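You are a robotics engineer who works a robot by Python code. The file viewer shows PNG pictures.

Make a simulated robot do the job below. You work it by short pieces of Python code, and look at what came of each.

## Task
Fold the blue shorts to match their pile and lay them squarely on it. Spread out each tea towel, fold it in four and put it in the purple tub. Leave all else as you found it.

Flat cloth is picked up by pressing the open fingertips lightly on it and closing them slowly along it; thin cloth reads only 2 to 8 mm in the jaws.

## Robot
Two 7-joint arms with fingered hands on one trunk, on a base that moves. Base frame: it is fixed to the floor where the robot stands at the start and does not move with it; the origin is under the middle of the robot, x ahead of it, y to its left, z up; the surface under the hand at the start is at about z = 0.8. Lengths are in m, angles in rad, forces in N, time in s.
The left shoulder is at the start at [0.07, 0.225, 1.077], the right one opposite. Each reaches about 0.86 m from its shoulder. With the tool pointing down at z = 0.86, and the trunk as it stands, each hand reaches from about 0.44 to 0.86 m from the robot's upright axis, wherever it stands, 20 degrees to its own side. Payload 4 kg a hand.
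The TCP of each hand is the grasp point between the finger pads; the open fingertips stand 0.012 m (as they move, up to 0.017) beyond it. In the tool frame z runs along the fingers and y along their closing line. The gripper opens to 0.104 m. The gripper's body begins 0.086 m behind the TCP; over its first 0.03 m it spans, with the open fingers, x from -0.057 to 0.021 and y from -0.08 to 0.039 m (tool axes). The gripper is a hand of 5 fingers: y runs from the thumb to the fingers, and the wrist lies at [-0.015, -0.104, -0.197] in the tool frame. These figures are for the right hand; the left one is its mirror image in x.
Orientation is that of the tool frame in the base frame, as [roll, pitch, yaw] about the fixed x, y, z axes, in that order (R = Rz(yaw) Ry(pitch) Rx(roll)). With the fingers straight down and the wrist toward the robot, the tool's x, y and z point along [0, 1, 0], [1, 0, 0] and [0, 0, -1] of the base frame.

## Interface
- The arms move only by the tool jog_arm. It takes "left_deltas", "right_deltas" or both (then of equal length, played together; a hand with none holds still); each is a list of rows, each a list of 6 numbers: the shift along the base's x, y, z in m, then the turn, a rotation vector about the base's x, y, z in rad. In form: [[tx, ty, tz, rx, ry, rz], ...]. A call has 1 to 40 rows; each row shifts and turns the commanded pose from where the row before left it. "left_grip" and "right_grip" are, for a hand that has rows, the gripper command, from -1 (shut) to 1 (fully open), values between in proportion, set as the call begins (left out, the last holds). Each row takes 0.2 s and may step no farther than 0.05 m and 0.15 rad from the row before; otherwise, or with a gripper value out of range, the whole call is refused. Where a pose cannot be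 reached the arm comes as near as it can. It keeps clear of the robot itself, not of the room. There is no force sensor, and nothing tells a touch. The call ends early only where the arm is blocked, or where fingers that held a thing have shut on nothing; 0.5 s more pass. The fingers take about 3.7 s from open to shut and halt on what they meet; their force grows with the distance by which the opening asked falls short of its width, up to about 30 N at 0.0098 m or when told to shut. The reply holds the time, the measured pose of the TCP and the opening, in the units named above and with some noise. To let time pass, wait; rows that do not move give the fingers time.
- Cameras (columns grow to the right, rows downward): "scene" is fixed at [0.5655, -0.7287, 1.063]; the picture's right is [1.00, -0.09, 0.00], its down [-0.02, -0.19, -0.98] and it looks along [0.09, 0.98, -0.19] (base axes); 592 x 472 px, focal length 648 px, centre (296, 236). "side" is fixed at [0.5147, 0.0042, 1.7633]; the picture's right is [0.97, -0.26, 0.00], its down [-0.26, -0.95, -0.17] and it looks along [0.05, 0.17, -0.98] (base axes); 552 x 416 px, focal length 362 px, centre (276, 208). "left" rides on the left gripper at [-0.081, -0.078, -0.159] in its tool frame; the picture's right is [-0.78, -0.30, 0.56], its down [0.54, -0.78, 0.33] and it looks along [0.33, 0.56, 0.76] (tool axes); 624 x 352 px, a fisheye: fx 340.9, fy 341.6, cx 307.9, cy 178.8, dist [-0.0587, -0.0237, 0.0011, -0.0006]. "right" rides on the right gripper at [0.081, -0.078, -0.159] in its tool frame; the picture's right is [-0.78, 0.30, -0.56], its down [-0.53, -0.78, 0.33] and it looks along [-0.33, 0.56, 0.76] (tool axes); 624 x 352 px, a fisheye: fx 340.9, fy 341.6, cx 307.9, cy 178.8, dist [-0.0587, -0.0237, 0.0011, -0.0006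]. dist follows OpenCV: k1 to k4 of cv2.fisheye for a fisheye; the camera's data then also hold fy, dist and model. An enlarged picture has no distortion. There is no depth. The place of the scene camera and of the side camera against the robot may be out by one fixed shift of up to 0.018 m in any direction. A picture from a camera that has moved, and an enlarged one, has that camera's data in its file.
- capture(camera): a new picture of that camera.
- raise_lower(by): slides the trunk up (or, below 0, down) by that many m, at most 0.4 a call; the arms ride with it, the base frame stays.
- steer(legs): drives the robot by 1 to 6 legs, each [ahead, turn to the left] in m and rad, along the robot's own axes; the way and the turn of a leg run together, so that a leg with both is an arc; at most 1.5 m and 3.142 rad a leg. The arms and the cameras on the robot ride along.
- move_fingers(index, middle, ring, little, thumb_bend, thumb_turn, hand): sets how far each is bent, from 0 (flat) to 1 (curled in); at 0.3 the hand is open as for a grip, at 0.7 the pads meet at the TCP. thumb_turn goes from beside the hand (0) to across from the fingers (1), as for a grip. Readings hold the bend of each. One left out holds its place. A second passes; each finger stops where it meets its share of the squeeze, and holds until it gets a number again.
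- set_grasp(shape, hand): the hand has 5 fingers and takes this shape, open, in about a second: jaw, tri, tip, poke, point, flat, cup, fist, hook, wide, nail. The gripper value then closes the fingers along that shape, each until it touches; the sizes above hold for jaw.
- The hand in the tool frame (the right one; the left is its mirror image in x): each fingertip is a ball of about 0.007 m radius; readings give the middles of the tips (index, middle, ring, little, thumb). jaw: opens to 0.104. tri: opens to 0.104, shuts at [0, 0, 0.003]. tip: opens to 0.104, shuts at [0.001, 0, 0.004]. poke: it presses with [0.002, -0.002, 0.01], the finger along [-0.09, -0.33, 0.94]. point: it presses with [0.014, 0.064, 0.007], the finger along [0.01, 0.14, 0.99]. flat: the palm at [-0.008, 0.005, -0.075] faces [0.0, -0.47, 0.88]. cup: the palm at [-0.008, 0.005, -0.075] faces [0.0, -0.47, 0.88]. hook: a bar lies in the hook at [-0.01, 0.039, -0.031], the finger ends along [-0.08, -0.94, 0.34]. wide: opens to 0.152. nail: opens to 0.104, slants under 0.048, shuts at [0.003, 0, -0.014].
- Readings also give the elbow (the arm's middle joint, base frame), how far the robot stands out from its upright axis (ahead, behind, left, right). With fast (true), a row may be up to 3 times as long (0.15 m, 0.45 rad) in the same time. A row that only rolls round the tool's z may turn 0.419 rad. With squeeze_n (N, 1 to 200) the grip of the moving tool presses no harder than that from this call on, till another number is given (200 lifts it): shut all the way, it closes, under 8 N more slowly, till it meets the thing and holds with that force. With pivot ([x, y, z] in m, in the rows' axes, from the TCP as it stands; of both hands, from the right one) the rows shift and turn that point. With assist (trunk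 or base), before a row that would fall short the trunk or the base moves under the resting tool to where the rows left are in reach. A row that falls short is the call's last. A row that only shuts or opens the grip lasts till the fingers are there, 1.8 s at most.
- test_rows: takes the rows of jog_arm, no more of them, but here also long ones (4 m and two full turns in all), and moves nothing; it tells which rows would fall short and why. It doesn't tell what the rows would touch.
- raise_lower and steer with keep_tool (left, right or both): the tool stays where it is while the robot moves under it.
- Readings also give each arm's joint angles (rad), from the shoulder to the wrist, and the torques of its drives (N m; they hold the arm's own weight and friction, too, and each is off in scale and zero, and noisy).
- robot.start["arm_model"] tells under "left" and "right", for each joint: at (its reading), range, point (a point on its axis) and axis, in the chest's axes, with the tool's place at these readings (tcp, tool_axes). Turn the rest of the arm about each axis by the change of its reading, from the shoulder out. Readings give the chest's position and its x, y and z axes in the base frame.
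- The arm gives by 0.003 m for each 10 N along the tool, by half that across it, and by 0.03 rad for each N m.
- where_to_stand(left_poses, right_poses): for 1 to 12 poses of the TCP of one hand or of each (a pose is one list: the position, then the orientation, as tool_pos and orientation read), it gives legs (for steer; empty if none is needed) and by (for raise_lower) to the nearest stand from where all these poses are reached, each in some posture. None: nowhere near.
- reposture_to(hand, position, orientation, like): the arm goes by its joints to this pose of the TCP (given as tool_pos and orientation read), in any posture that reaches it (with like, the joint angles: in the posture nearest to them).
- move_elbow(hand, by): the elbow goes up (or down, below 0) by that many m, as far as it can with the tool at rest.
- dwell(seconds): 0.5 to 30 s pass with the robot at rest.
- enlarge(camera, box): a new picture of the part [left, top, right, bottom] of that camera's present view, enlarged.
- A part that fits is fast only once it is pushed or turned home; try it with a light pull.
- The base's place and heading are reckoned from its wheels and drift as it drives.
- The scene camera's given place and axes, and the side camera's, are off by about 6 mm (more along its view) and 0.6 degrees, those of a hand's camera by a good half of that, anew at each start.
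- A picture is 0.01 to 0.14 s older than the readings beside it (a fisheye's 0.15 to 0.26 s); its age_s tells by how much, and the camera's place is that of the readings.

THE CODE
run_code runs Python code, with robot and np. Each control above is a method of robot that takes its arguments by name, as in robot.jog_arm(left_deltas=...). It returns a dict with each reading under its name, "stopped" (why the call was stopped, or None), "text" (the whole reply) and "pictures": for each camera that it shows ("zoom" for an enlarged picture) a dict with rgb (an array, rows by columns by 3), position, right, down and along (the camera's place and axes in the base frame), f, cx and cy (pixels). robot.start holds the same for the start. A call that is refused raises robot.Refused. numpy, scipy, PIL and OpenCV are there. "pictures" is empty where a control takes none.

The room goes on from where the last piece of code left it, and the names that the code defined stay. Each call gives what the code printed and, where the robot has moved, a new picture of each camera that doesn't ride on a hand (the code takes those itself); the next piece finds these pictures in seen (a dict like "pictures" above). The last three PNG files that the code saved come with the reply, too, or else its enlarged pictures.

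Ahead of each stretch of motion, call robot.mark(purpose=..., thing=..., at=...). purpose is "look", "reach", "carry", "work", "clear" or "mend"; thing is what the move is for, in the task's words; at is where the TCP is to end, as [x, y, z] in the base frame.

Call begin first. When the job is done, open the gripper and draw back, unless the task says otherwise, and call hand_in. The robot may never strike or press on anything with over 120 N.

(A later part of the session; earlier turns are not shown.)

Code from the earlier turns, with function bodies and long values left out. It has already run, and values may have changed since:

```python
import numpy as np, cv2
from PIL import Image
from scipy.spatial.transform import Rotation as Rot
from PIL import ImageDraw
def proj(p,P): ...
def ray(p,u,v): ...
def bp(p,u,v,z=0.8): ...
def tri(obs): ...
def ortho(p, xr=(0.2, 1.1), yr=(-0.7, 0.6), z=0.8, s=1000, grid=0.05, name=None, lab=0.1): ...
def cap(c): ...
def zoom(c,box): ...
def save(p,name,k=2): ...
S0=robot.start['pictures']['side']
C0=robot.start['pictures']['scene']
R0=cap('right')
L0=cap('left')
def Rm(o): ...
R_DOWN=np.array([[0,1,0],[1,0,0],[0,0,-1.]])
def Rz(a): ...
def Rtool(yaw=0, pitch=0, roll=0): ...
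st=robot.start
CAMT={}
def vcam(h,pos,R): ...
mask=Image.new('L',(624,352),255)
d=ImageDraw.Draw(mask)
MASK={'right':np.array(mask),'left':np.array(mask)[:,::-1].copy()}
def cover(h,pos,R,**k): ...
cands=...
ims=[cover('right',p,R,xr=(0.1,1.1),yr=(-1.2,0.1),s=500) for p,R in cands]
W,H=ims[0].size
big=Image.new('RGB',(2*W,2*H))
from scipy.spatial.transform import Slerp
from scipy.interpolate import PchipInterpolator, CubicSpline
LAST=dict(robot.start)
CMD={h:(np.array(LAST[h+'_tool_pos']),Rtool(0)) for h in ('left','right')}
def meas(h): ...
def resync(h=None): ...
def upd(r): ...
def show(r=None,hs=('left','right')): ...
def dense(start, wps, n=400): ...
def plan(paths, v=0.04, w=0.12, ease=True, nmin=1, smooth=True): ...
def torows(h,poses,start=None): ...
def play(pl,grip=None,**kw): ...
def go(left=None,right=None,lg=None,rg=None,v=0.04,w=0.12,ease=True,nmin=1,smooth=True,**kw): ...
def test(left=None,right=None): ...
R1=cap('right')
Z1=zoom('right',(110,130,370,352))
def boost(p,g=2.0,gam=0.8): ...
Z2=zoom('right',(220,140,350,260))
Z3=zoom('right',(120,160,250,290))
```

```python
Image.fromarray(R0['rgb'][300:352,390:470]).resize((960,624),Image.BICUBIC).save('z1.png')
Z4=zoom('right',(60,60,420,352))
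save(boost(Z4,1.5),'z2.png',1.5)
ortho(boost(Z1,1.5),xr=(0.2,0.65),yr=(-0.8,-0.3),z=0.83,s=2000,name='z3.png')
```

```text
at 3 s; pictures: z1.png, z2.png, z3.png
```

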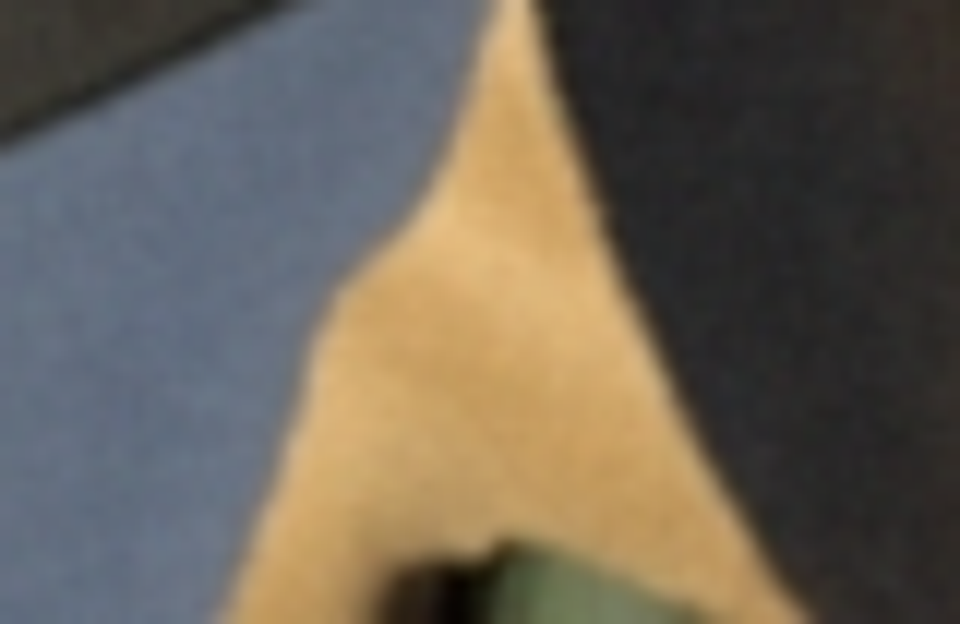

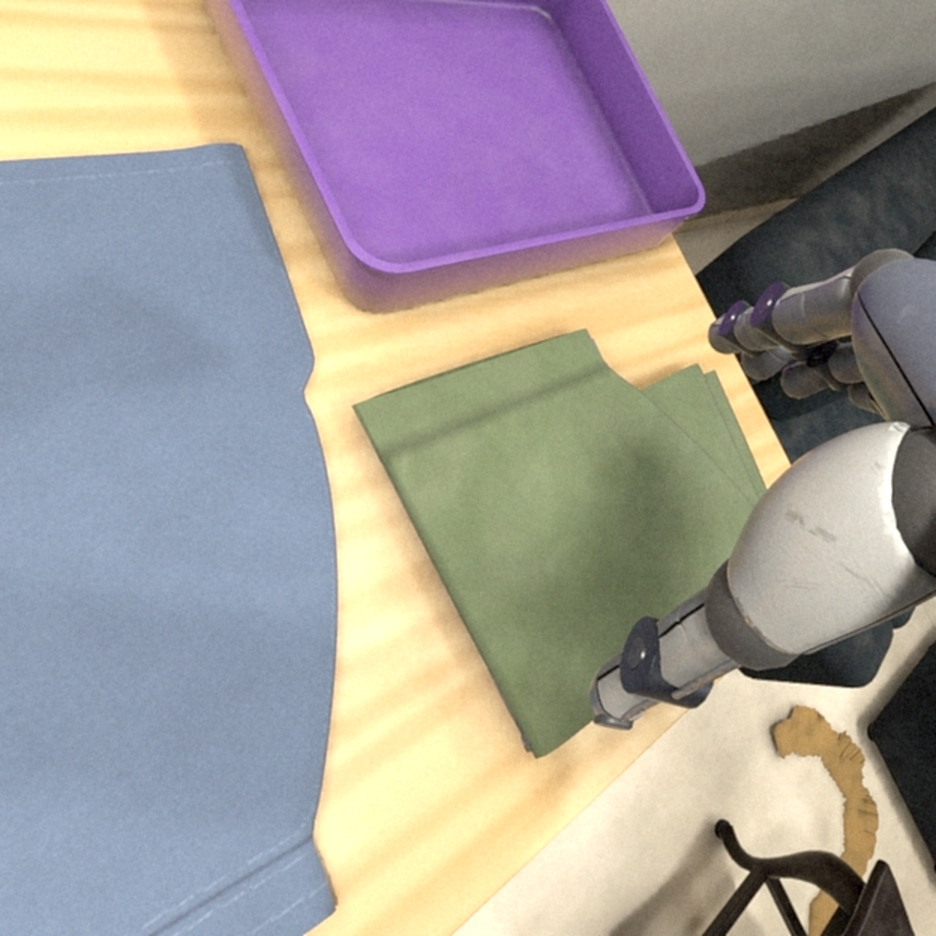

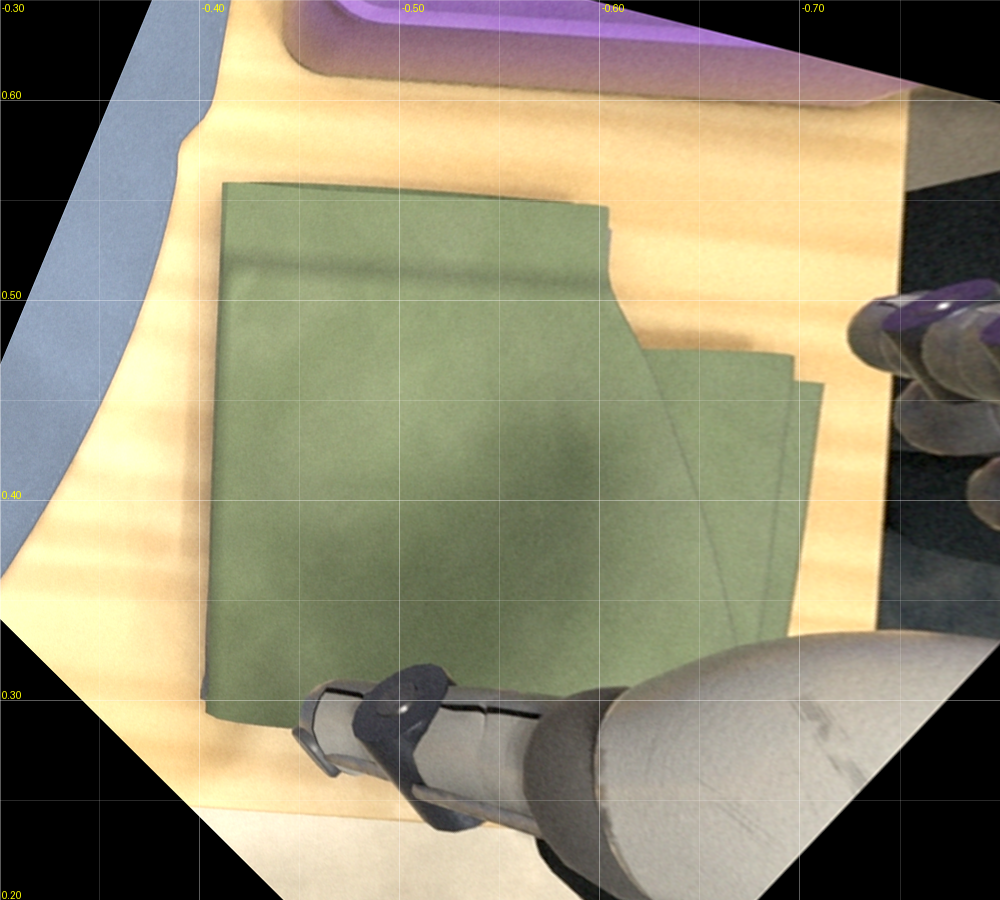

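```python
print(tri([(R0,390+505/12,300+545/12),(Z1,200/1.5,273/1.5)]))
a=zoom('scene',(260,260,560,472)); save(a,'z1.png',1.8)
a=zoom('scene',(0,260,300,472)); save(a,'z2.png',1.8)
ZS=zoom('side',(170,160,430,416)); ortho(ZS,xr=(0.25,0.9),yr=(-0.45,0.25),s=1600,name='z3.png')
```

```text
(array([ 0.55904861, -0.41361341,  0.82347623]), array([0.0015, 0.0015]))
at 3 s; pictures: z1.png, z2.png, z3.png
```

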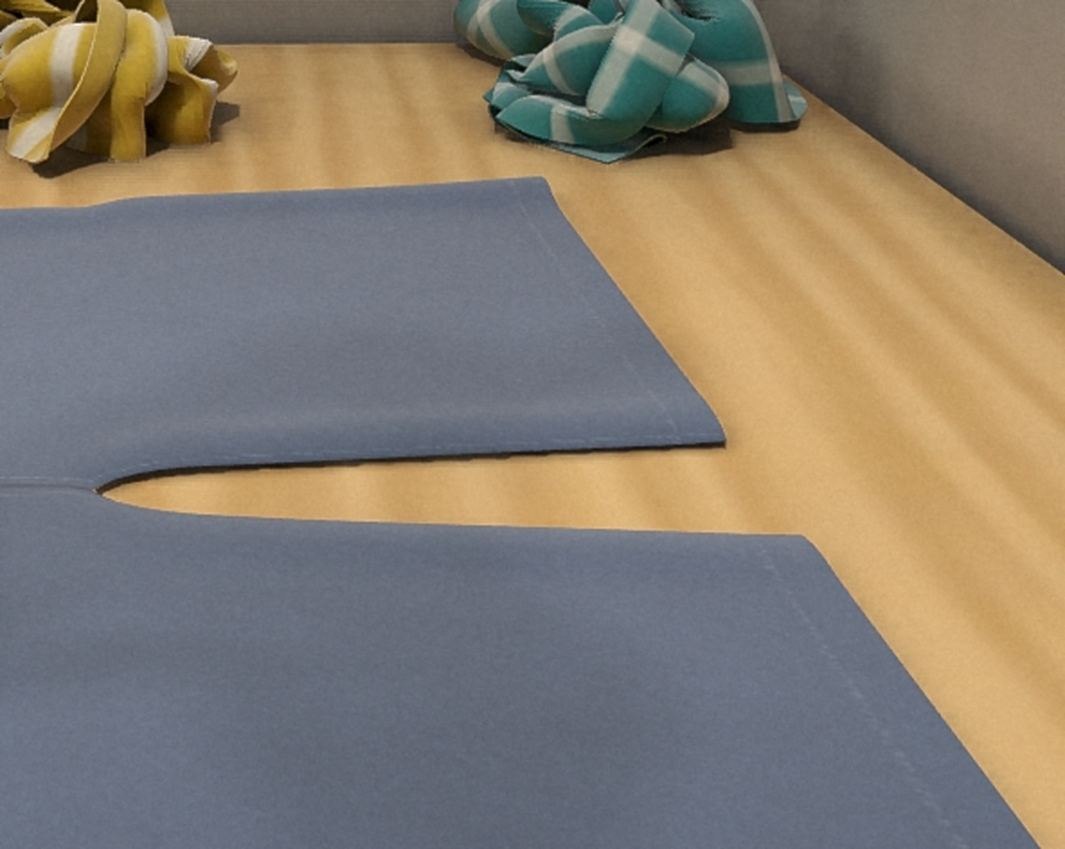

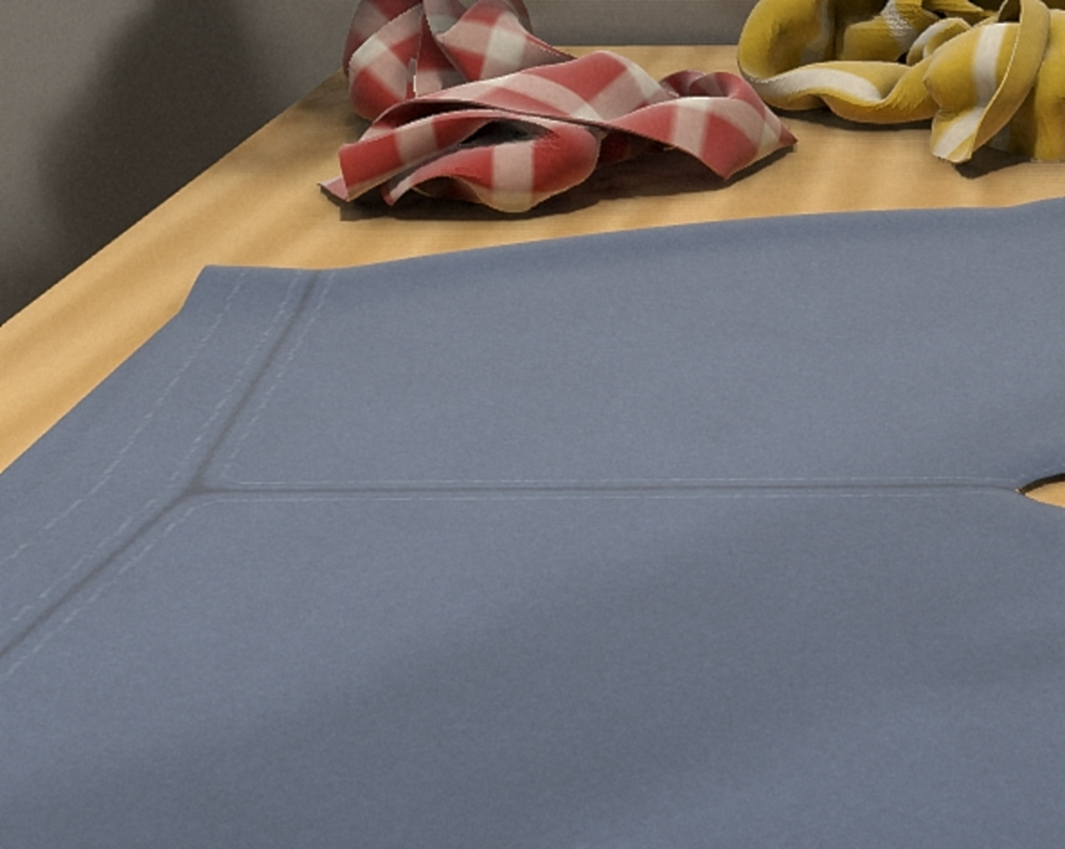

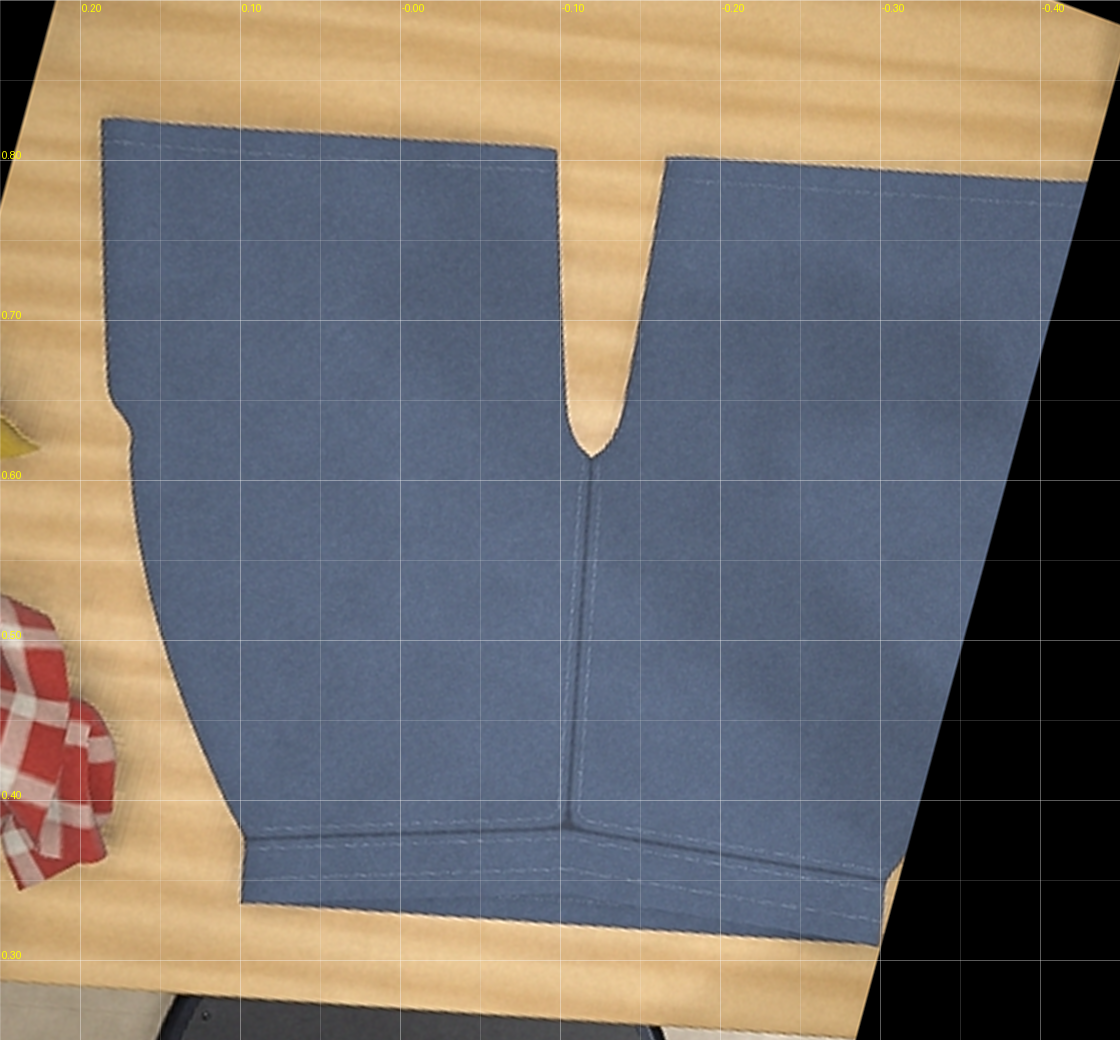

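```python
a=zoom('side',(170,135,270,235)); save(a,'z1.png',1.7); print(a['rgb'].shape)
a=zoom('side',(230,85,330,185)); save(a,'z2.png',1.7)
a=zoom('side',(330,58,430,158)); save(a,'z3.png',1.7)
```

```text
(416, 552, 3)
at 3 s; pictures: z1.png, z2.png, z3.png
```

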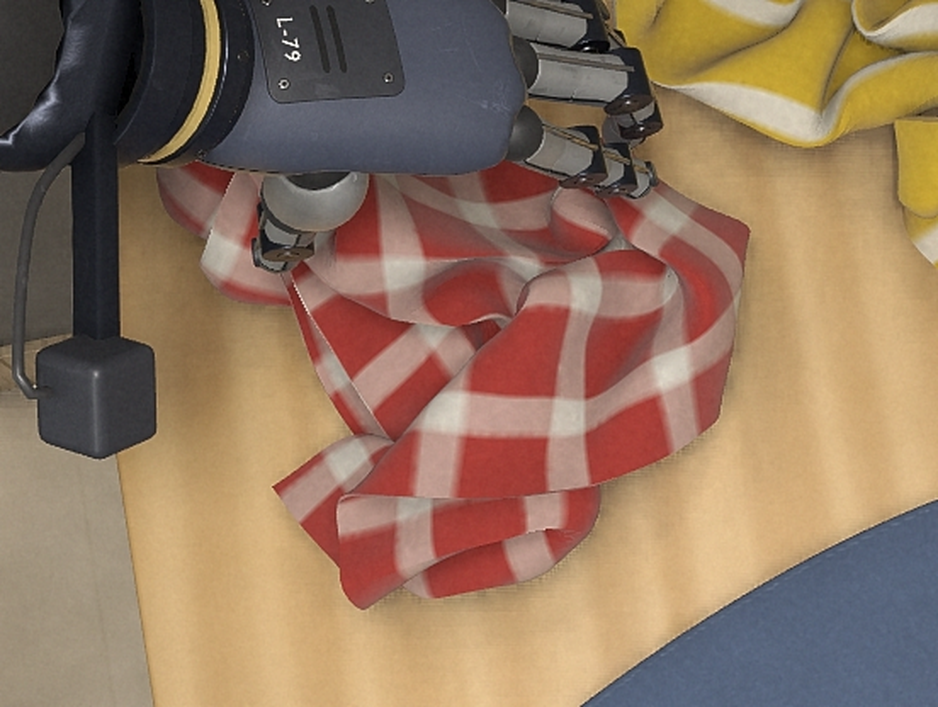

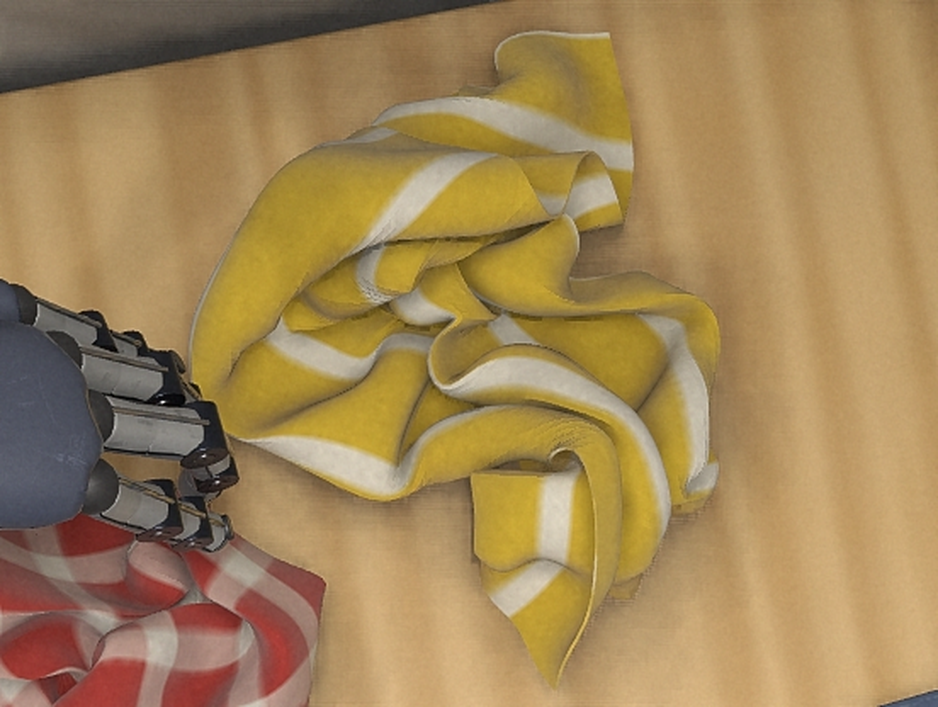

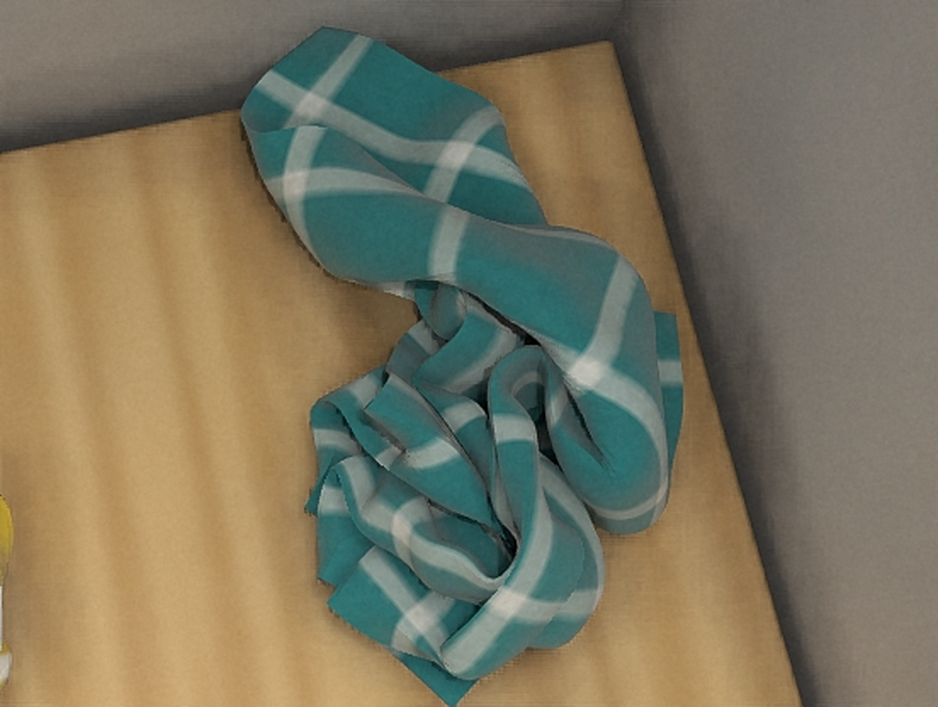

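```python
a=zoom('side',(0,150,230,416)); save(boost(a,1.6),'z1.png',2); ZB=a
a=zoom('right',(90,0,330,160)); save(a,'z2.png',1.6); ZT=a; print(a['rgb'].shape)
# wall corner line
print('corner scene', [np.round(ray(C0,u,v),3) for u,v in ((484,10),(473,230))])
for (u,v) in ((432,5),(405,58)):
    w=ray(S0,u,v); o=S0['position']; w2=ray(C0,478,120); o2=C0['position']
    t=np.linalg.solve(np.array([w[:2],-w2[:2]]).T,(o2-o)[:2]); print('corner',np.round(o+t[0]*w,3))
print('floor line',np.round(bp(S0,80,199,0),3),np.round(bp(S0,155,184,0),3))
print('table corners',[np.round(bp(S0,u,v),3) for u,v in ((157,108),(400,64),(201,415),(497,415))])
```

```text
(624, 624, 3)
corner scene [array([0.346, 0.928, 0.137]), array([ 0.345,  0.922, -0.176])]
corner [1.023 0.498 1.017]
corner [1.015 0.477 0.84 ]
floor line [-0.332  0.601  0.   ] [0.043 0.579 0.   ]
table corners [array([0.308, 0.534, 0.8  ]), array([1.017, 0.484, 0.8  ]), array([ 0.247, -0.282,  0.8  ]), array([ 0.948, -0.471,  0.8  ])]
at 3 s; pictures: z1.png, z2.png
```

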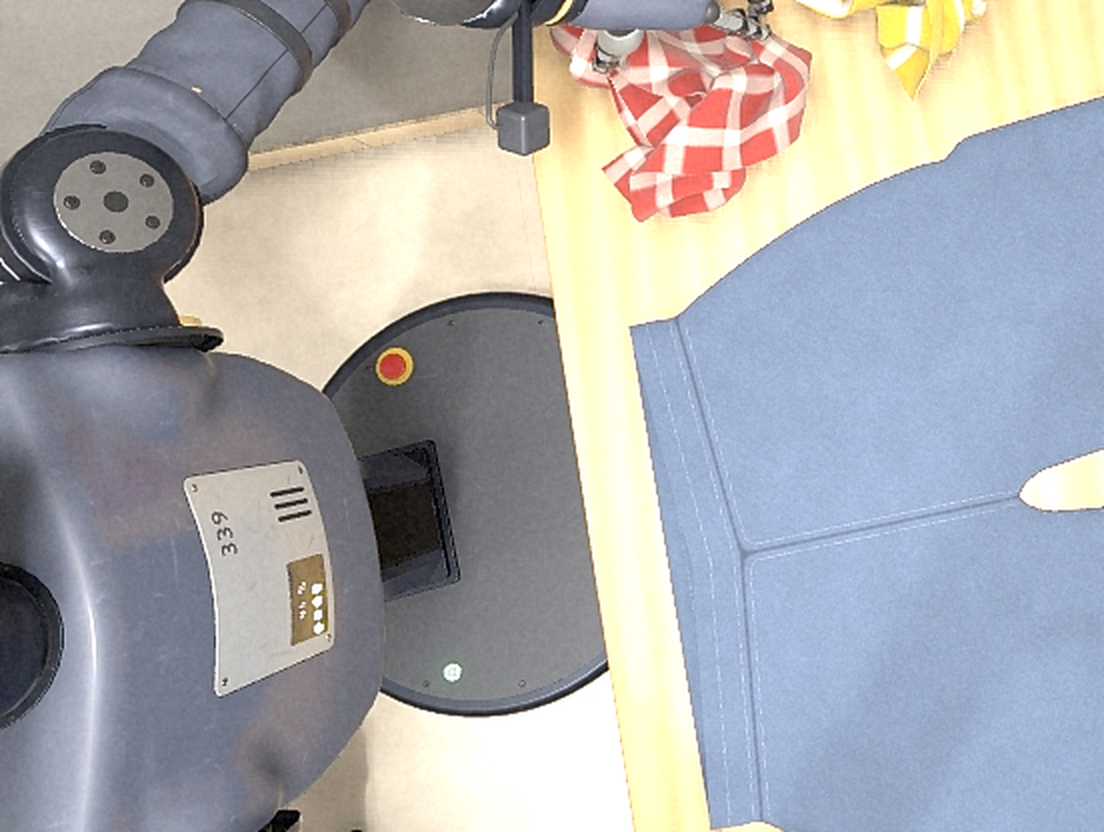

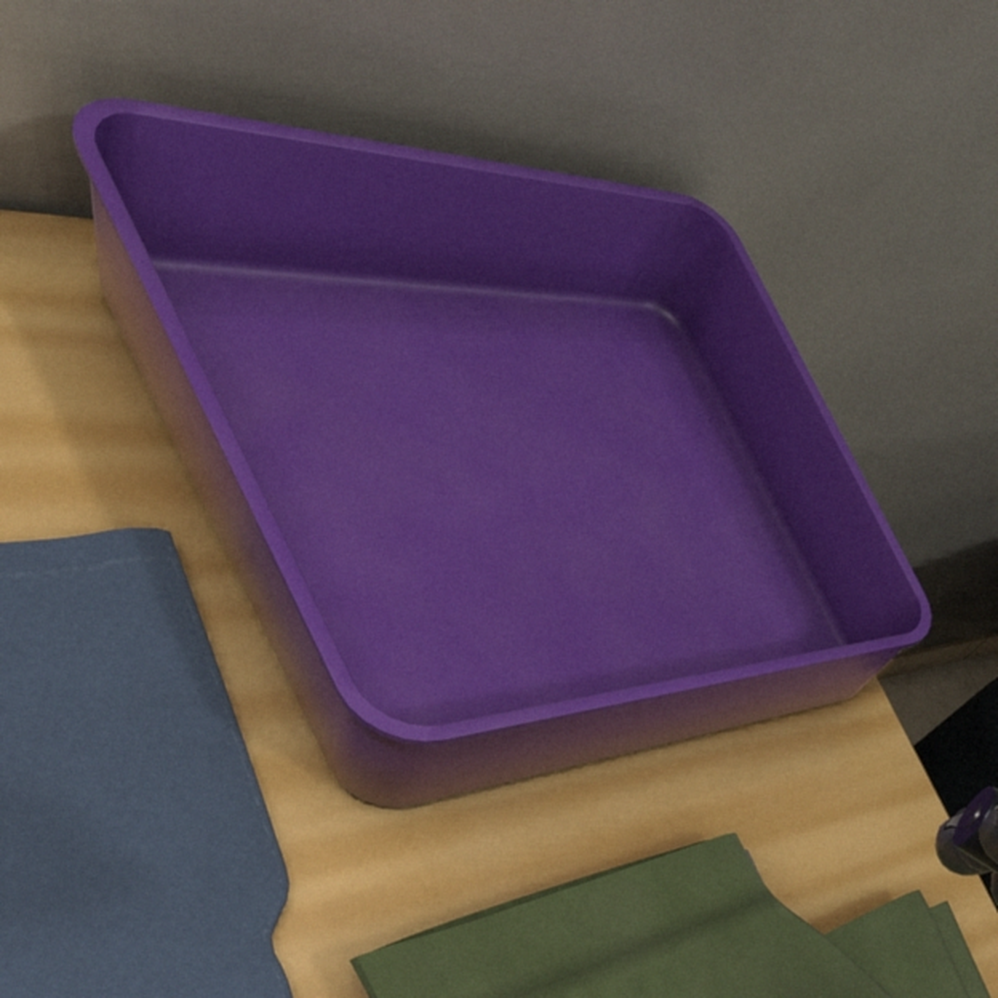

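```python
from scipy.optimize import least_squares, minimize
AM=robot.start['arm_model']
def rodr(a,t):
    K=np.array([[0,-a[2],a[1]],[a[2],0,-a[0]],[-a[1],a[0],0]]); return np.eye(3)+np.sin(t)*K+(1-np.cos(t))*K@K
ARM={h:dict(at=np.array(AM[h]['at']),rng=np.array(AM[h]['range']),pt=np.array(AM[h]['point']),ax=np.array([np.array(a)/np.linalg.norm(a) for a in AM[h]['axis']]),tcp=np.array(AM[h]['tcp']),R=np.array(AM[h]['tool_axes']).T) for h in ('left','right')}
def fk(h,q,base):
    # base=(x,y,heading deg,chest z)
    A=ARM[h]; R=Rz(base[2]); t=np.array([base[0],base[1],base[3]]); pts=[];axs=[]
    for i in range(7):
        p=R@A['pt'][i]+t; a=R@A['ax'][i]; pts.append(p); axs.append(a)
        Q=rodr(a,q[i]-A['at'][i]); R=Q@R; t=Q@(t-p)+p
    return R@A['tcp']+t,R@A['R'],np.array(pts),np.array(axs)
def ik(h,pos,Rt,base,q0,it=60,null=0.0):
    A=ARM[h]; q=np.array(q0,float); lo,hi=A['rng'].T
    for k in range(it):
        p,R,pts,axs=fk(h,q,base)
        e=np.r_[np.asarray(pos)-p,0.3*Rot.from_matrix(Rt@R.T).as_rotvec()]
        if np.linalg.norm(e)<3e-4 and (k>0 or not null): break
        J=np.vstack([np.cross(axs,p-pts).T,0.3*axs.T]); free=np.ones(7,bool)
        for _ in range(3):
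            Jf=J*free; dq=Jf.T@np.linalg.solve(Jf@Jf.T+1e-4*np.eye(6),e)
            bad=free&(((q<=lo+1e-6)&(dq<0))|((q>=hi-1e-6)&(dq>0)))
            if not bad.any(): break
            free&=~bad
        m=np.abs(dq).max(); dq*=min(1,0.3/max(m,1e-9)); q=np.clip(q+dq,lo,hi)
    p,R,pts,axs=fk(h,q,base)
    return q,np.linalg.norm(np.r_[np.asarray(pos)-p,0.3*Rot.from_matrix(Rt@R.T).as_rotvec()]),pts
def curbase(): 
    c=LAST['chest position']; a=LAST['chest axes'][0]; return (c[0],c[1],np.degrees(np.arctan2(a[1],a[0])),c[2])
print(fk('right',LAST['right_joint angles'],curbase())[0],LAST['right_tool_pos'])
def handpts(h,pos,R):
    s=1 if h=='right' else -1
    L=lambda v: np.asarray(pos)+R@np.array([v[0]*s,v[1],v[2]])
    return [(L([-0.015,0.01,-0.01]),L([-0.018,0.02,-0.09]),0.035),(L([-0.018,0.0,-0.09]),L([-0.015,-0.104,-0.197]),0.05),(L([-0.015,-0.078,-0.159]),L([0.085,-0.082,-0.165]),0.025)]
def caps(h,q,base):
    p,R,pts,_=fk(h,q,base); return [(pts[1],pts[3],0.065),(pts[3],pts[5],0.052)]+handpts(h,p,R)
def segd(a,b,c,d):
    t=np.linspace(0,1,12)[:,None]; P=a+(b-a)*t; v=d-c; s=np.clip((P-c)@v/(v@v),0,1)[:,None]; return np.linalg.norm(P-c-s*v,axis=1).min()
def armgap(ql,qr,base): return min(segd(a,b,c,d)-r1-r2 for a,b,r1 in caps('left',ql,base) for c,d,r2 in caps('right',qr,base))
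TA=-3.5; TU=Rz(TA)[:,0]; TV=Rz(TA)[:,1]
def T2B(u,v,z): return TU*u+TV*v+np.array([0,0,z])
def B2T(p): return np.array([np.dot(p,TU),np.dot(p,TV),p[2]])
def wristof(h,pos,R): return np.asarray(pos)+R@np.array([-0.015 if h=='right' else 0.015,-0.104,-0.197])
def shoulder(h,base): return Rz(base[2])@np.array([0.07,0.225 if h=='left' else -0.225,0])+np.array([base[0],base[1],base[3]])
# tub
X,res=tri([(R0,493.5,152),(ZT,80/1.6,108/1.6)]); print('rim corner',X,res)
for z in (0.87,0.88,0.89): print(z,[np.round(B2T(bp(ZT,u/1.6,v/1.6,z)),3)[:2] for u,v in ((90,175),(330,690),(440,742),(900,645),(922,590),(745,245),(660,190),(150,102))])
print('foot',[np.round(B2T(bp(ZT,u/1.6,v/1.6,0.8)),3)[:2] for u,v in ((108,310),(330,770),(420,806),(835,705))])
# table height from shared marks
for nm,o in dict(crotch=[(R0,235,206.5),(ZS,*proj(ZS,[0.614,-0.1195,0.8])),(C0,289,370)],hemL=[(L0,338,15),(C0,413,283),(ZS,*proj(ZS,[0.826,0.186,0.8]))]).items():
    print(nm,tri(o))
print('waist L', bp(L0,603,266), 'hem L',bp(L0,338,15))
```

```text
[ 0.42949809 -0.42001346  1.1208479 ] [0.4295, -0.4202, 1.1202]
rim corner [ 0.91968444 -0.4692749   0.88072936] [0. 0.]
0.87 [array([ 0.924, -0.407]), array([ 0.681, -0.404]), array([ 0.65 , -0.434]), array([ 0.65 , -0.707]), array([ 0.682, -0.748]), array([ 0.935, -0.75 ]), array([ 0.968, -0.705]), array([ 0.969, -0.444])]
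0.88 [array([ 0.914, -0.404]), array([ 0.676, -0.401]), array([ 0.646, -0.431]), array([ 0.646, -0.697]), array([ 0.677, -0.736]), array([ 0.924, -0.739]), array([ 0.956, -0.694]), array([ 0.957, -0.44 ])]
0.89 [array([ 0.903, -0.401]), array([ 0.671, -0.398]), array([ 0.641, -0.427]), array([ 0.641, -0.687]), array([ 0.672, -0.725]), array([ 0.913, -0.728]), array([ 0.944, -0.684]), array([ 0.945, -0.436])]
foot [array([ 0.923, -0.409]), array([ 0.677, -0.409]), array([ 0.65 , -0.438]), array([ 0.649, -0.701])]
crotch (array([ 0.61084282, -0.11337453,  0.80215504]), array([0.0073, 0.0064, 0.0028]))
hemL (array([0.82175422, 0.18974709, 0.80367984]), array([0.0065, 0.0047, 0.0054]))
waist L [0.32402167 0.10486324 0.8       ] hem L [0.81716953 0.19299856 0.8       ]
at 3 s; pictures: none, as the robot has not moved
```

```python
def RT(yaw=0,pitch=0,roll=0): return Rtool(yaw+TA,pitch,roll)
def bestik(h,pos,R,base,seeds=None,ret_all=False):
    out=[]
    seeds=seeds or [ARM['left']['at']*1.0,ARM['right']['at']*1.0,[1.0,0.5,-0.3,1.5,0.3,-1.2,0.3],[1.5,1.0,-1.2,1.5,1.2,-1.5,1.0],[0.8,0.2,-0.6,1.2,0.5,-1.0,0.0],[2.0,1.1,-1.6,2.0,1.4,-1.6,1.5]]
    for s in seeds:
        q,e,pts=ik(h,pos,R,base,s)
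        if e<2e-3: out.append((q,pts))
    return out
def track(h,poses,base,q0):
    qs=[];es=[];q=np.array(q0)
    for p,R in poses:
        q,e,pts=ik(h,p,R,base,q); qs.append(q); es.append(e)
    return np.array(qs),np.array(es)
def arc(v0,v1,n,hmax,z0=0.815,z1=0.83):
    a=np.linspace(0,np.pi,n); return (v0+v1)/2+(v0-v1)/2*np.cos(a), z0+(z1-z0)*a/np.pi+hmax*np.sin(a)
vL,zL=arc(0.225,-0.365,9,0.20); vR,zR=arc(0.11,-0.25,9,0.125)
for cz in (1.15,1.22):
  for hd in (-20,-30,-40,-50):
    for d in (0.08,0.13):
        base=(d*np.cos(np.radians(hd)),d*np.sin(np.radians(hd)),hd,cz)
        PL=[(T2B(0.78,v,z),RT(y,p)) for v,z,y,p in zip(vL,zL,np.linspace(-90,-75,9),np.linspace(0,20,9))]
        PR=[(T2B(0.345,v,z),RT(y,p)) for v,z,y,p in zip(vR,zR,np.linspace(90,90,9),np.linspace(0,0,9))]
        dl=[np.linalg.norm(wristof('left',*x)-shoulder('left',base)) for x in PL]; dr=[np.linalg.norm(wristof('right',*x)-shoulder('right',base)) for x in PR]
        ql,el=track('left',PL,base,ARM['left']['at']); qr,er=track('right',PR,base,ARM['right']['at'])
        print(cz,hd,d,'L',np.round([dl[0],dl[-1]],3),'R',np.round([dr[0],dr[-1]],3),'err',np.round([el.max(),er.max()],3),'gap',round(min(armgap(a,b,base) for a,b in zip(ql,qr)),3),'elbL v',round(max(B2T(fk('left',q,base)[2][3])[1] for q in ql),3),'u base',round(B2T([base[0],base[1],0])[0],3))
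```

```text
1.15 -20 0.08 L [0.623 0.682] R [0.409 0.321] err [0.061 0.   ] gap 0.083 elbL v 0.308 u base 0.077
1.15 -20 0.13 L [0.582 0.637] R [0.388 0.275] err [0.    0.002] gap 0.073 elbL v 0.336 u base 0.125
1.15 -30 0.08 L [0.609 0.64 ] R [0.448 0.359] err [0. 0.] gap 0.06 elbL v 0.307 u base 0.072
1.15 -30 0.13 L [0.576 0.592] R [0.432 0.314] err [0. 0.] gap 0.045 elbL v 0.326 u base 0.116
1.15 -40 0.08 L [0.606 0.602] R [0.484 0.402] err [0.    0.002] gap 0.039 elbL v 0.297 u base 0.064
1.15 -40 0.13 L [0.584 0.555] R [0.473 0.359] err [0.    0.032] gap 0.012 elbL v 0.295 u base 0.105
1.15 -50 0.08 L [0.615 0.571] R [0.518 0.447] err [0.    0.118] gap 0.029 elbL v 0.261 u base 0.055
1.15 -50 0.13 L [0.604 0.526] R [0.511 0.408] err [0.    0.152] gap -0.004 elbL v 0.242 u base 0.089
1.22 -20 0.08 L [0.642 0.703] R [0.438 0.353] err [0.097 0.   ] gap 0.128 elbL v 0.254 u base 0.077
1.22 -20 0.13 L [0.603 0.659] R [0.418 0.313] err [0.029 0.   ] gap 0.113 elbL v 0.33 u base 0.125
1.22 -30 0.08 L [0.629 0.662] R [0.474 0.389] err [0.032 0.   ] gap 0.101 elbL v 0.298 u base 0.072
1.22 -30 0.13 L [0.597 0.616] R [0.459 0.347] err [0. 0.] gap 0.09 elbL v 0.318 u base 0.116
1.22 -40 0.08 L [0.626 0.625] R [0.509 0.428] err [0. 0.] gap 0.081 elbL v 0.285 u base 0.064
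1.22 -40 0.13 L [0.604 0.58 ] R [0.498 0.389] err [0. 0.] gap 0.055 elbL v 0.287 u base 0.105
1.22 -50 0.08 L [0.635 0.596] R [0.541 0.471] err [0.   0.09] gap 0.069 elbL v 0.256 u base 0.055
1.22 -50 0.13 L [0.624 0.553] R [0.534 0.435] err [0.    0.104] gap 0.038 elbL v 0.238 u base 0.089
at 3 s; pictures: none, as the robot has not moved
```

```python
for z in (0,0.45,0.75): print(z,[np.round(bp(Z4,u/1.5,v/1.5,z),2) for u,v in ((720,825),(660,930),(790,720),(870,735),(750,675))])
robot.mark(purpose='reach',thing='blue shorts',at=T2B(0.78,0.225,0.9).round(3).tolist())
r=upd(robot.raise_lower(by=0.10)); resync(); show()
ZB2=zoom('side',(0,150,230,416)); save(boost(ZB2,1.6),'z1.png',2)
R2=cap('right'); save(R2,'right.png')
```

```text
0 [array([-0.39, -0.82, -0.  ]), array([-0.42, -0.61,  0.  ]), array([-0.37, -1.1 ,  0.  ]), array([-0.58, -1.29,  0.  ]), array([-0.22, -1.06,  0.  ])]
0.45 [array([-0.09, -0.64,  0.45]), array([-0.11, -0.51,  0.45]), array([-0.08, -0.82,  0.45]), array([-0.22, -0.94,  0.45]), array([ 0.02, -0.8 ,  0.45])]
0.75 [array([ 0.11, -0.52,  0.75]), array([ 0.09, -0.44,  0.75]), array([ 0.11, -0.64,  0.75]), array([ 0.03, -0.71,  0.75]), array([ 0.18, -0.62,  0.75])]
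t 4.5 stopped: None base [-0.0035, 0.0012, -0.0] chest z 1.1768
  left [0.4395 0.2874 1.0526] err [0. 0. 0.] 0.0deg w 0.1036 q [0.661, 0.846, -0.106, 2.346, 0.963, -2.002, 0.682] elb [0.221, 0.471, 1.015]
  right [ 0.4301 -0.4205  1.2191] err [0. 0. 0.] 0.0deg w 0.1036 q [2.592, 1.199, -1.972, 1.941, 1.41, -2.009, 1.491] elb [0.148, -0.526, 1.29]
at 5 s; pictures: scene, side, z1.png, right.png
```

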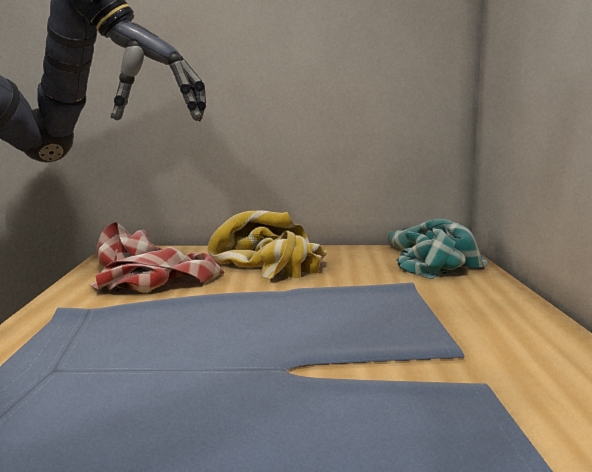

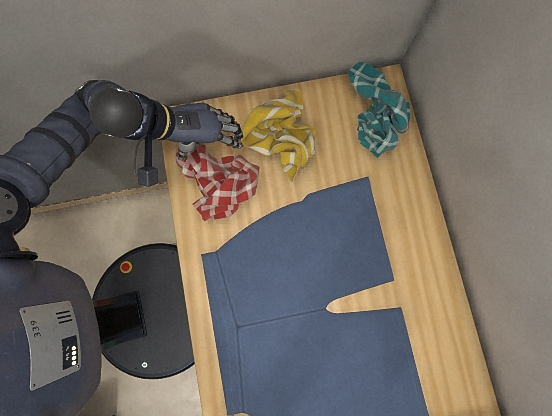

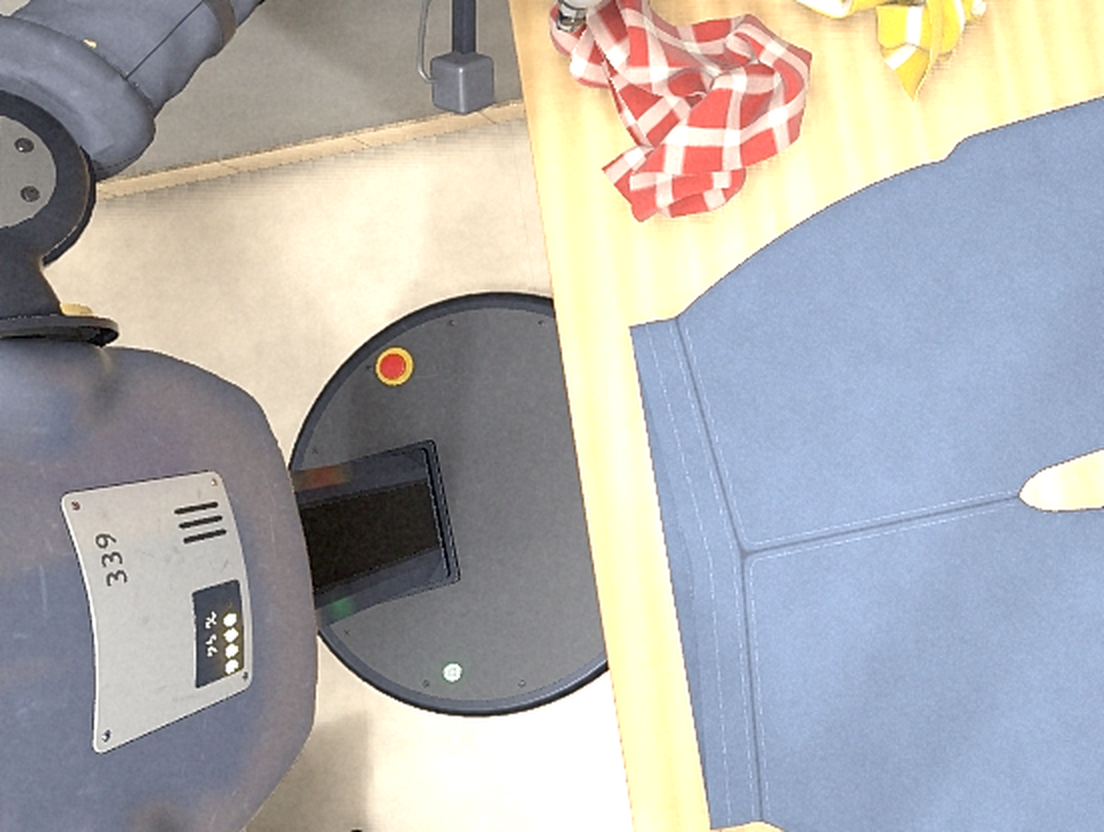

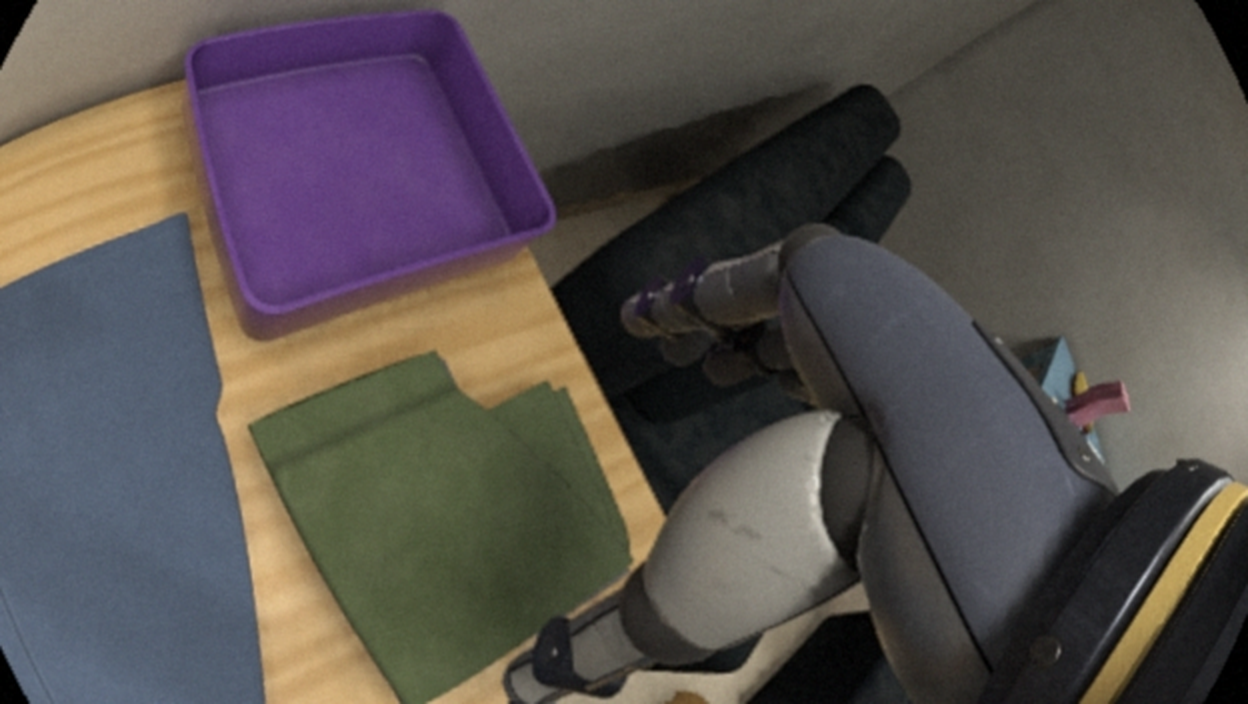

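```python
Zb=dict(ZB2); Zb['position']=np.asarray(ZB2['position'])-[0,0,0.1]
for a,b in (((193,487),(76,505)),((226,684),(106,736)),((301,469),(214,483)),((330,636),(245,677)),((383,620),(316,640)),((330,398),(258,400))):
    print(tri([(ZB,a[0]/2,a[1]/2),(Zb,b[0]/2,b[1]/2)]))
print('column',[np.round(bp(ZB,u/2,v/2,0.32),3) for u,v in ((435,440),(462,581),(490,292),(480,716))])
ZP=zoom('right',(110,160,330,352)); ortho(boost(ZP,1.5),xr=(0.2,0.65),yr=(-0.8,-0.3),z=0.824,s=2000,name='z1.png')
print('pile corner',tri([(R0,390+505/12,300+545/12),(Z1,200/1.5,273/1.5),(R2,249/2,426/2)]))
print('pile corner2',tri([(Z1,763/1.5,220/1.5),(R2,566/2,388/2)]))
print('tub corner',tri([(R1,619/2,168/2),(R2,555/2,218/2)]))
```

```text
(array([0.12046563, 0.04763721, 1.0796124 ]), array([0.0001, 0.0001]))
(array([ 0.13126502, -0.06212159,  1.09770402]), array([0.0011, 0.0011]))
(array([0.14816028, 0.04494913, 1.00729854]), array([0.0001, 0.0001]))
(array([ 0.14836734, -0.06110041,  1.00882093]), array([0.0001, 0.0001]))
(array([ 0.13228449, -0.06617188,  0.89469702]), array([0.0039, 0.0039]))
(array([0.13562091, 0.09407225, 0.92070896]), array([0.0001, 0.0001]))
column [array([-0.018,  0.073,  0.32 ]), array([-0.019, -0.1  ,  0.32 ]), array([0.086, 0.236, 0.32 ]), array([-0.03 , -0.257,  0.32 ])]
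pile corner (array([ 0.55968558, -0.4111002 ,  0.82549234]), array([0.0028, 0.002 , 0.0032]))
pile corner2 (array([ 0.459835  , -0.67610012,  0.87057348]), array([0.0025, 0.0025]))
tub corner (array([ 0.60356087, -0.73546793,  0.90835236]), array([0.0037, 0.0037]))
at 5 s; pictures: z1.png
```

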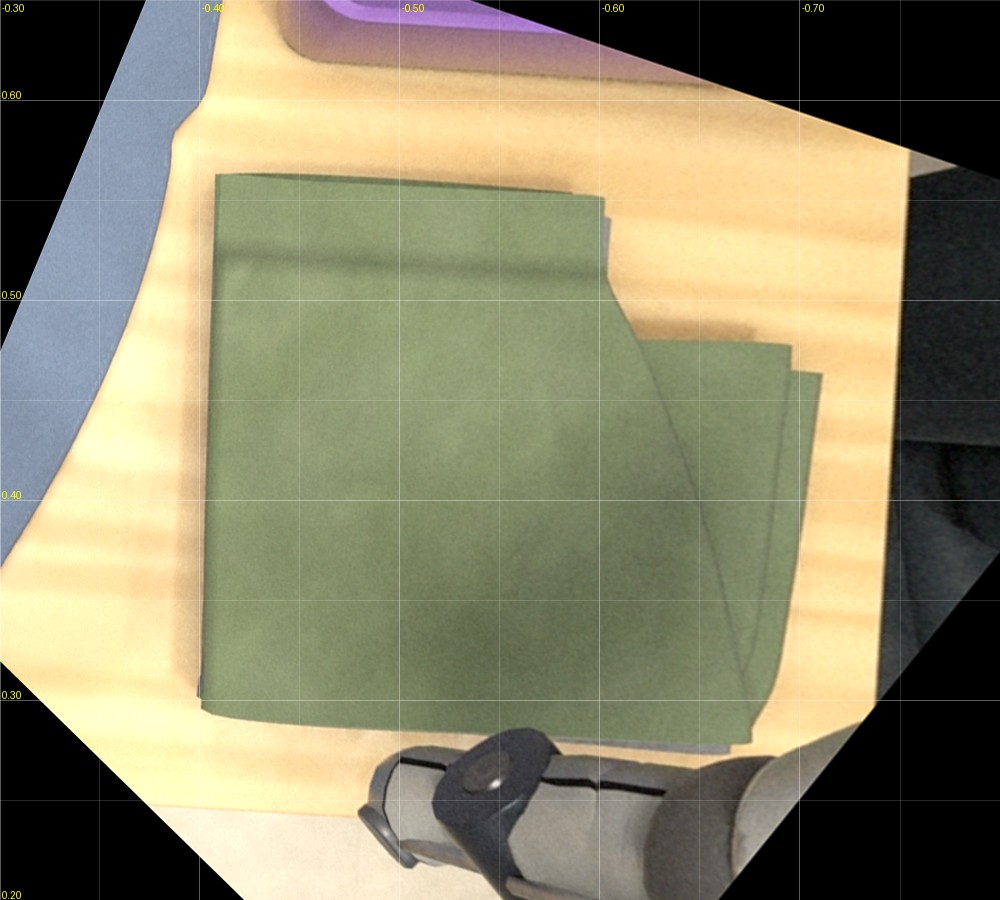

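```python
PILE=dict(farL=np.array([0.561,-0.409,0.825]),nearL=np.array([0.293,-0.402,0.825]),nearR=np.array([0.279,-0.676,0.825]),farR=np.array([0.550,-0.603,0.825]),hemR=np.array([0.463,-0.712,0.825]))
print({k:B2T(v).round(3) for k,v in PILE.items()})
r=upd(robot.steer(legs=[[0.115,-0.58]])); resync(); show(); print(r['text'][:300]); print(curbase(),r['stands out'])
```

```text
{'farL': array([ 0.585, -0.374,  0.825]), 'nearL': array([ 0.317, -0.383,  0.825]), 'nearR': array([ 0.32 , -0.658,  0.825]), 'farR': array([ 0.586, -0.568,  0.825]), 'hemR': array([ 0.506, -0.682,  0.825])}
t 6.9 stopped: None base [0.1134, -0.0345, -0.576] chest z 1.1768
  left [ 0.6373 -0.0329  1.0536] err [0. 0. 0.] 0.0deg w 0.1036 q [0.663, 0.846, -0.105, 2.346, 0.965, -2.004, 0.684] elb [0.555, 0.24, 1.016]
  right [ 0.2426 -0.6201  1.2198] err [0. 0. 0.] 0.0deg w 0.1036 q [2.592, 1.201, -1.967, 1.944, 1.408, -2.009, 1.496] elb [-0.052, -0.554, 1.289]
time: 6.9
left_tool_pos: [0.6373, -0.0329, 1.0536]
left_orientation: [-3.142, -0.002, 0.991]
left_gripper_width: 0.1036
left_shape: jaw
left_bend: [0.3, 0.3, 0.3, 0.3, 0.3, 0.97]
left_fingertips: [[-0.0055, 0.0581, 0.0033], [0.0109, 0.0591, 0.0034], [0.0283, 0.0603, -0.0002], [0.043, 0.0569, -0.0191
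(0.1126, -0.0336, np.float64(-33.17519170462111), 1.1768) [0.52, 0.27, 0.55, 0.6]
at 7 s; pictures: scene, side
```

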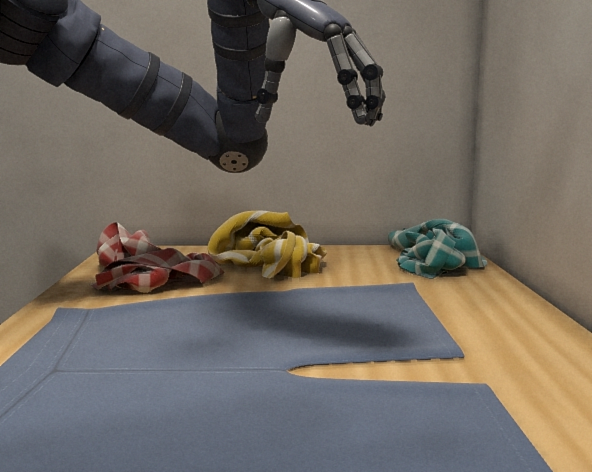

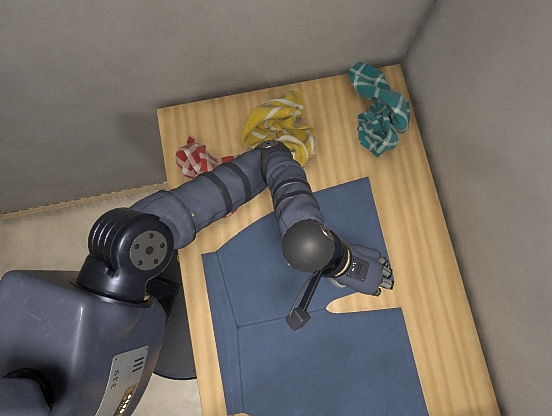

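```python
def G(w): return float(np.clip(2*w/0.104-1,-1,1))
gL=(T2B(0.778,0.228,0.85),RT(-90,0)); 
print('L:',test(left=[gL]+[(T2B(0.778,v,z),RT(y,p)) for v,z,y,p in zip(vL,zL,np.linspace(-90,-80,9),np.linspace(0,15,9))]))
for yaw,pit,rol in ((90,0,0),(75,0,0),(75,0,-12),(75,0,12),(60,0,0),(80,10,0)):
    R=RT(yaw,pit,rol)
    print(yaw,pit,rol,'wrist',B2T(wristof('right',T2B(0.347,0.11,0.815),R)).round(3))
    print(test(right=[(T2B(0.42,-0.25,1.0),RT(20)),(T2B(0.347,0.11,0.85),R)]+[(T2B(0.347,v,z),R) for v,z in zip(vR,zR)]))
```

```text
L: every row is in reach
90 0 0 wrist [0.362 0.006 1.012]
every row is in reach
75 0 0 wrist [0.335 0.006 1.012]
right hand would fall short: row 2, 3, 4 (row 2: the arm would meet the robot's body; short by 0.026 m and 0.07 rad; another posture of the arm reaches the last pose; with assist the robot looks for a place from which the rows are in reach)
75 0 -12 wrist [0.295 0.016 1.011]
right hand would fall short: row 2, 3, 4, 5, 6 (row 2: the arm would meet the robot's body; short by 0.102 m and 0.244 rad; another posture of the arm reaches the last pose; with assist the robot looks for a place from which the rows are in reach)
75 0 12 wrist [ 0.374 -0.005  1.005]
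every row is in reach
60 0 0 wrist [0.308 0.012 1.012]
right hand would fall short: row 2, 3, 4, 5 (row 2: the arm would meet the robot's body; short by 0.077 m and 0.14 rad; another posture of the arm reaches the last pose; with assist the robot looks for a place from which the rows are in reach)
80 10 0 wrist [ 0.338 -0.027  0.991]
every row is in reach
at 7 s; pictures: scene, side
```

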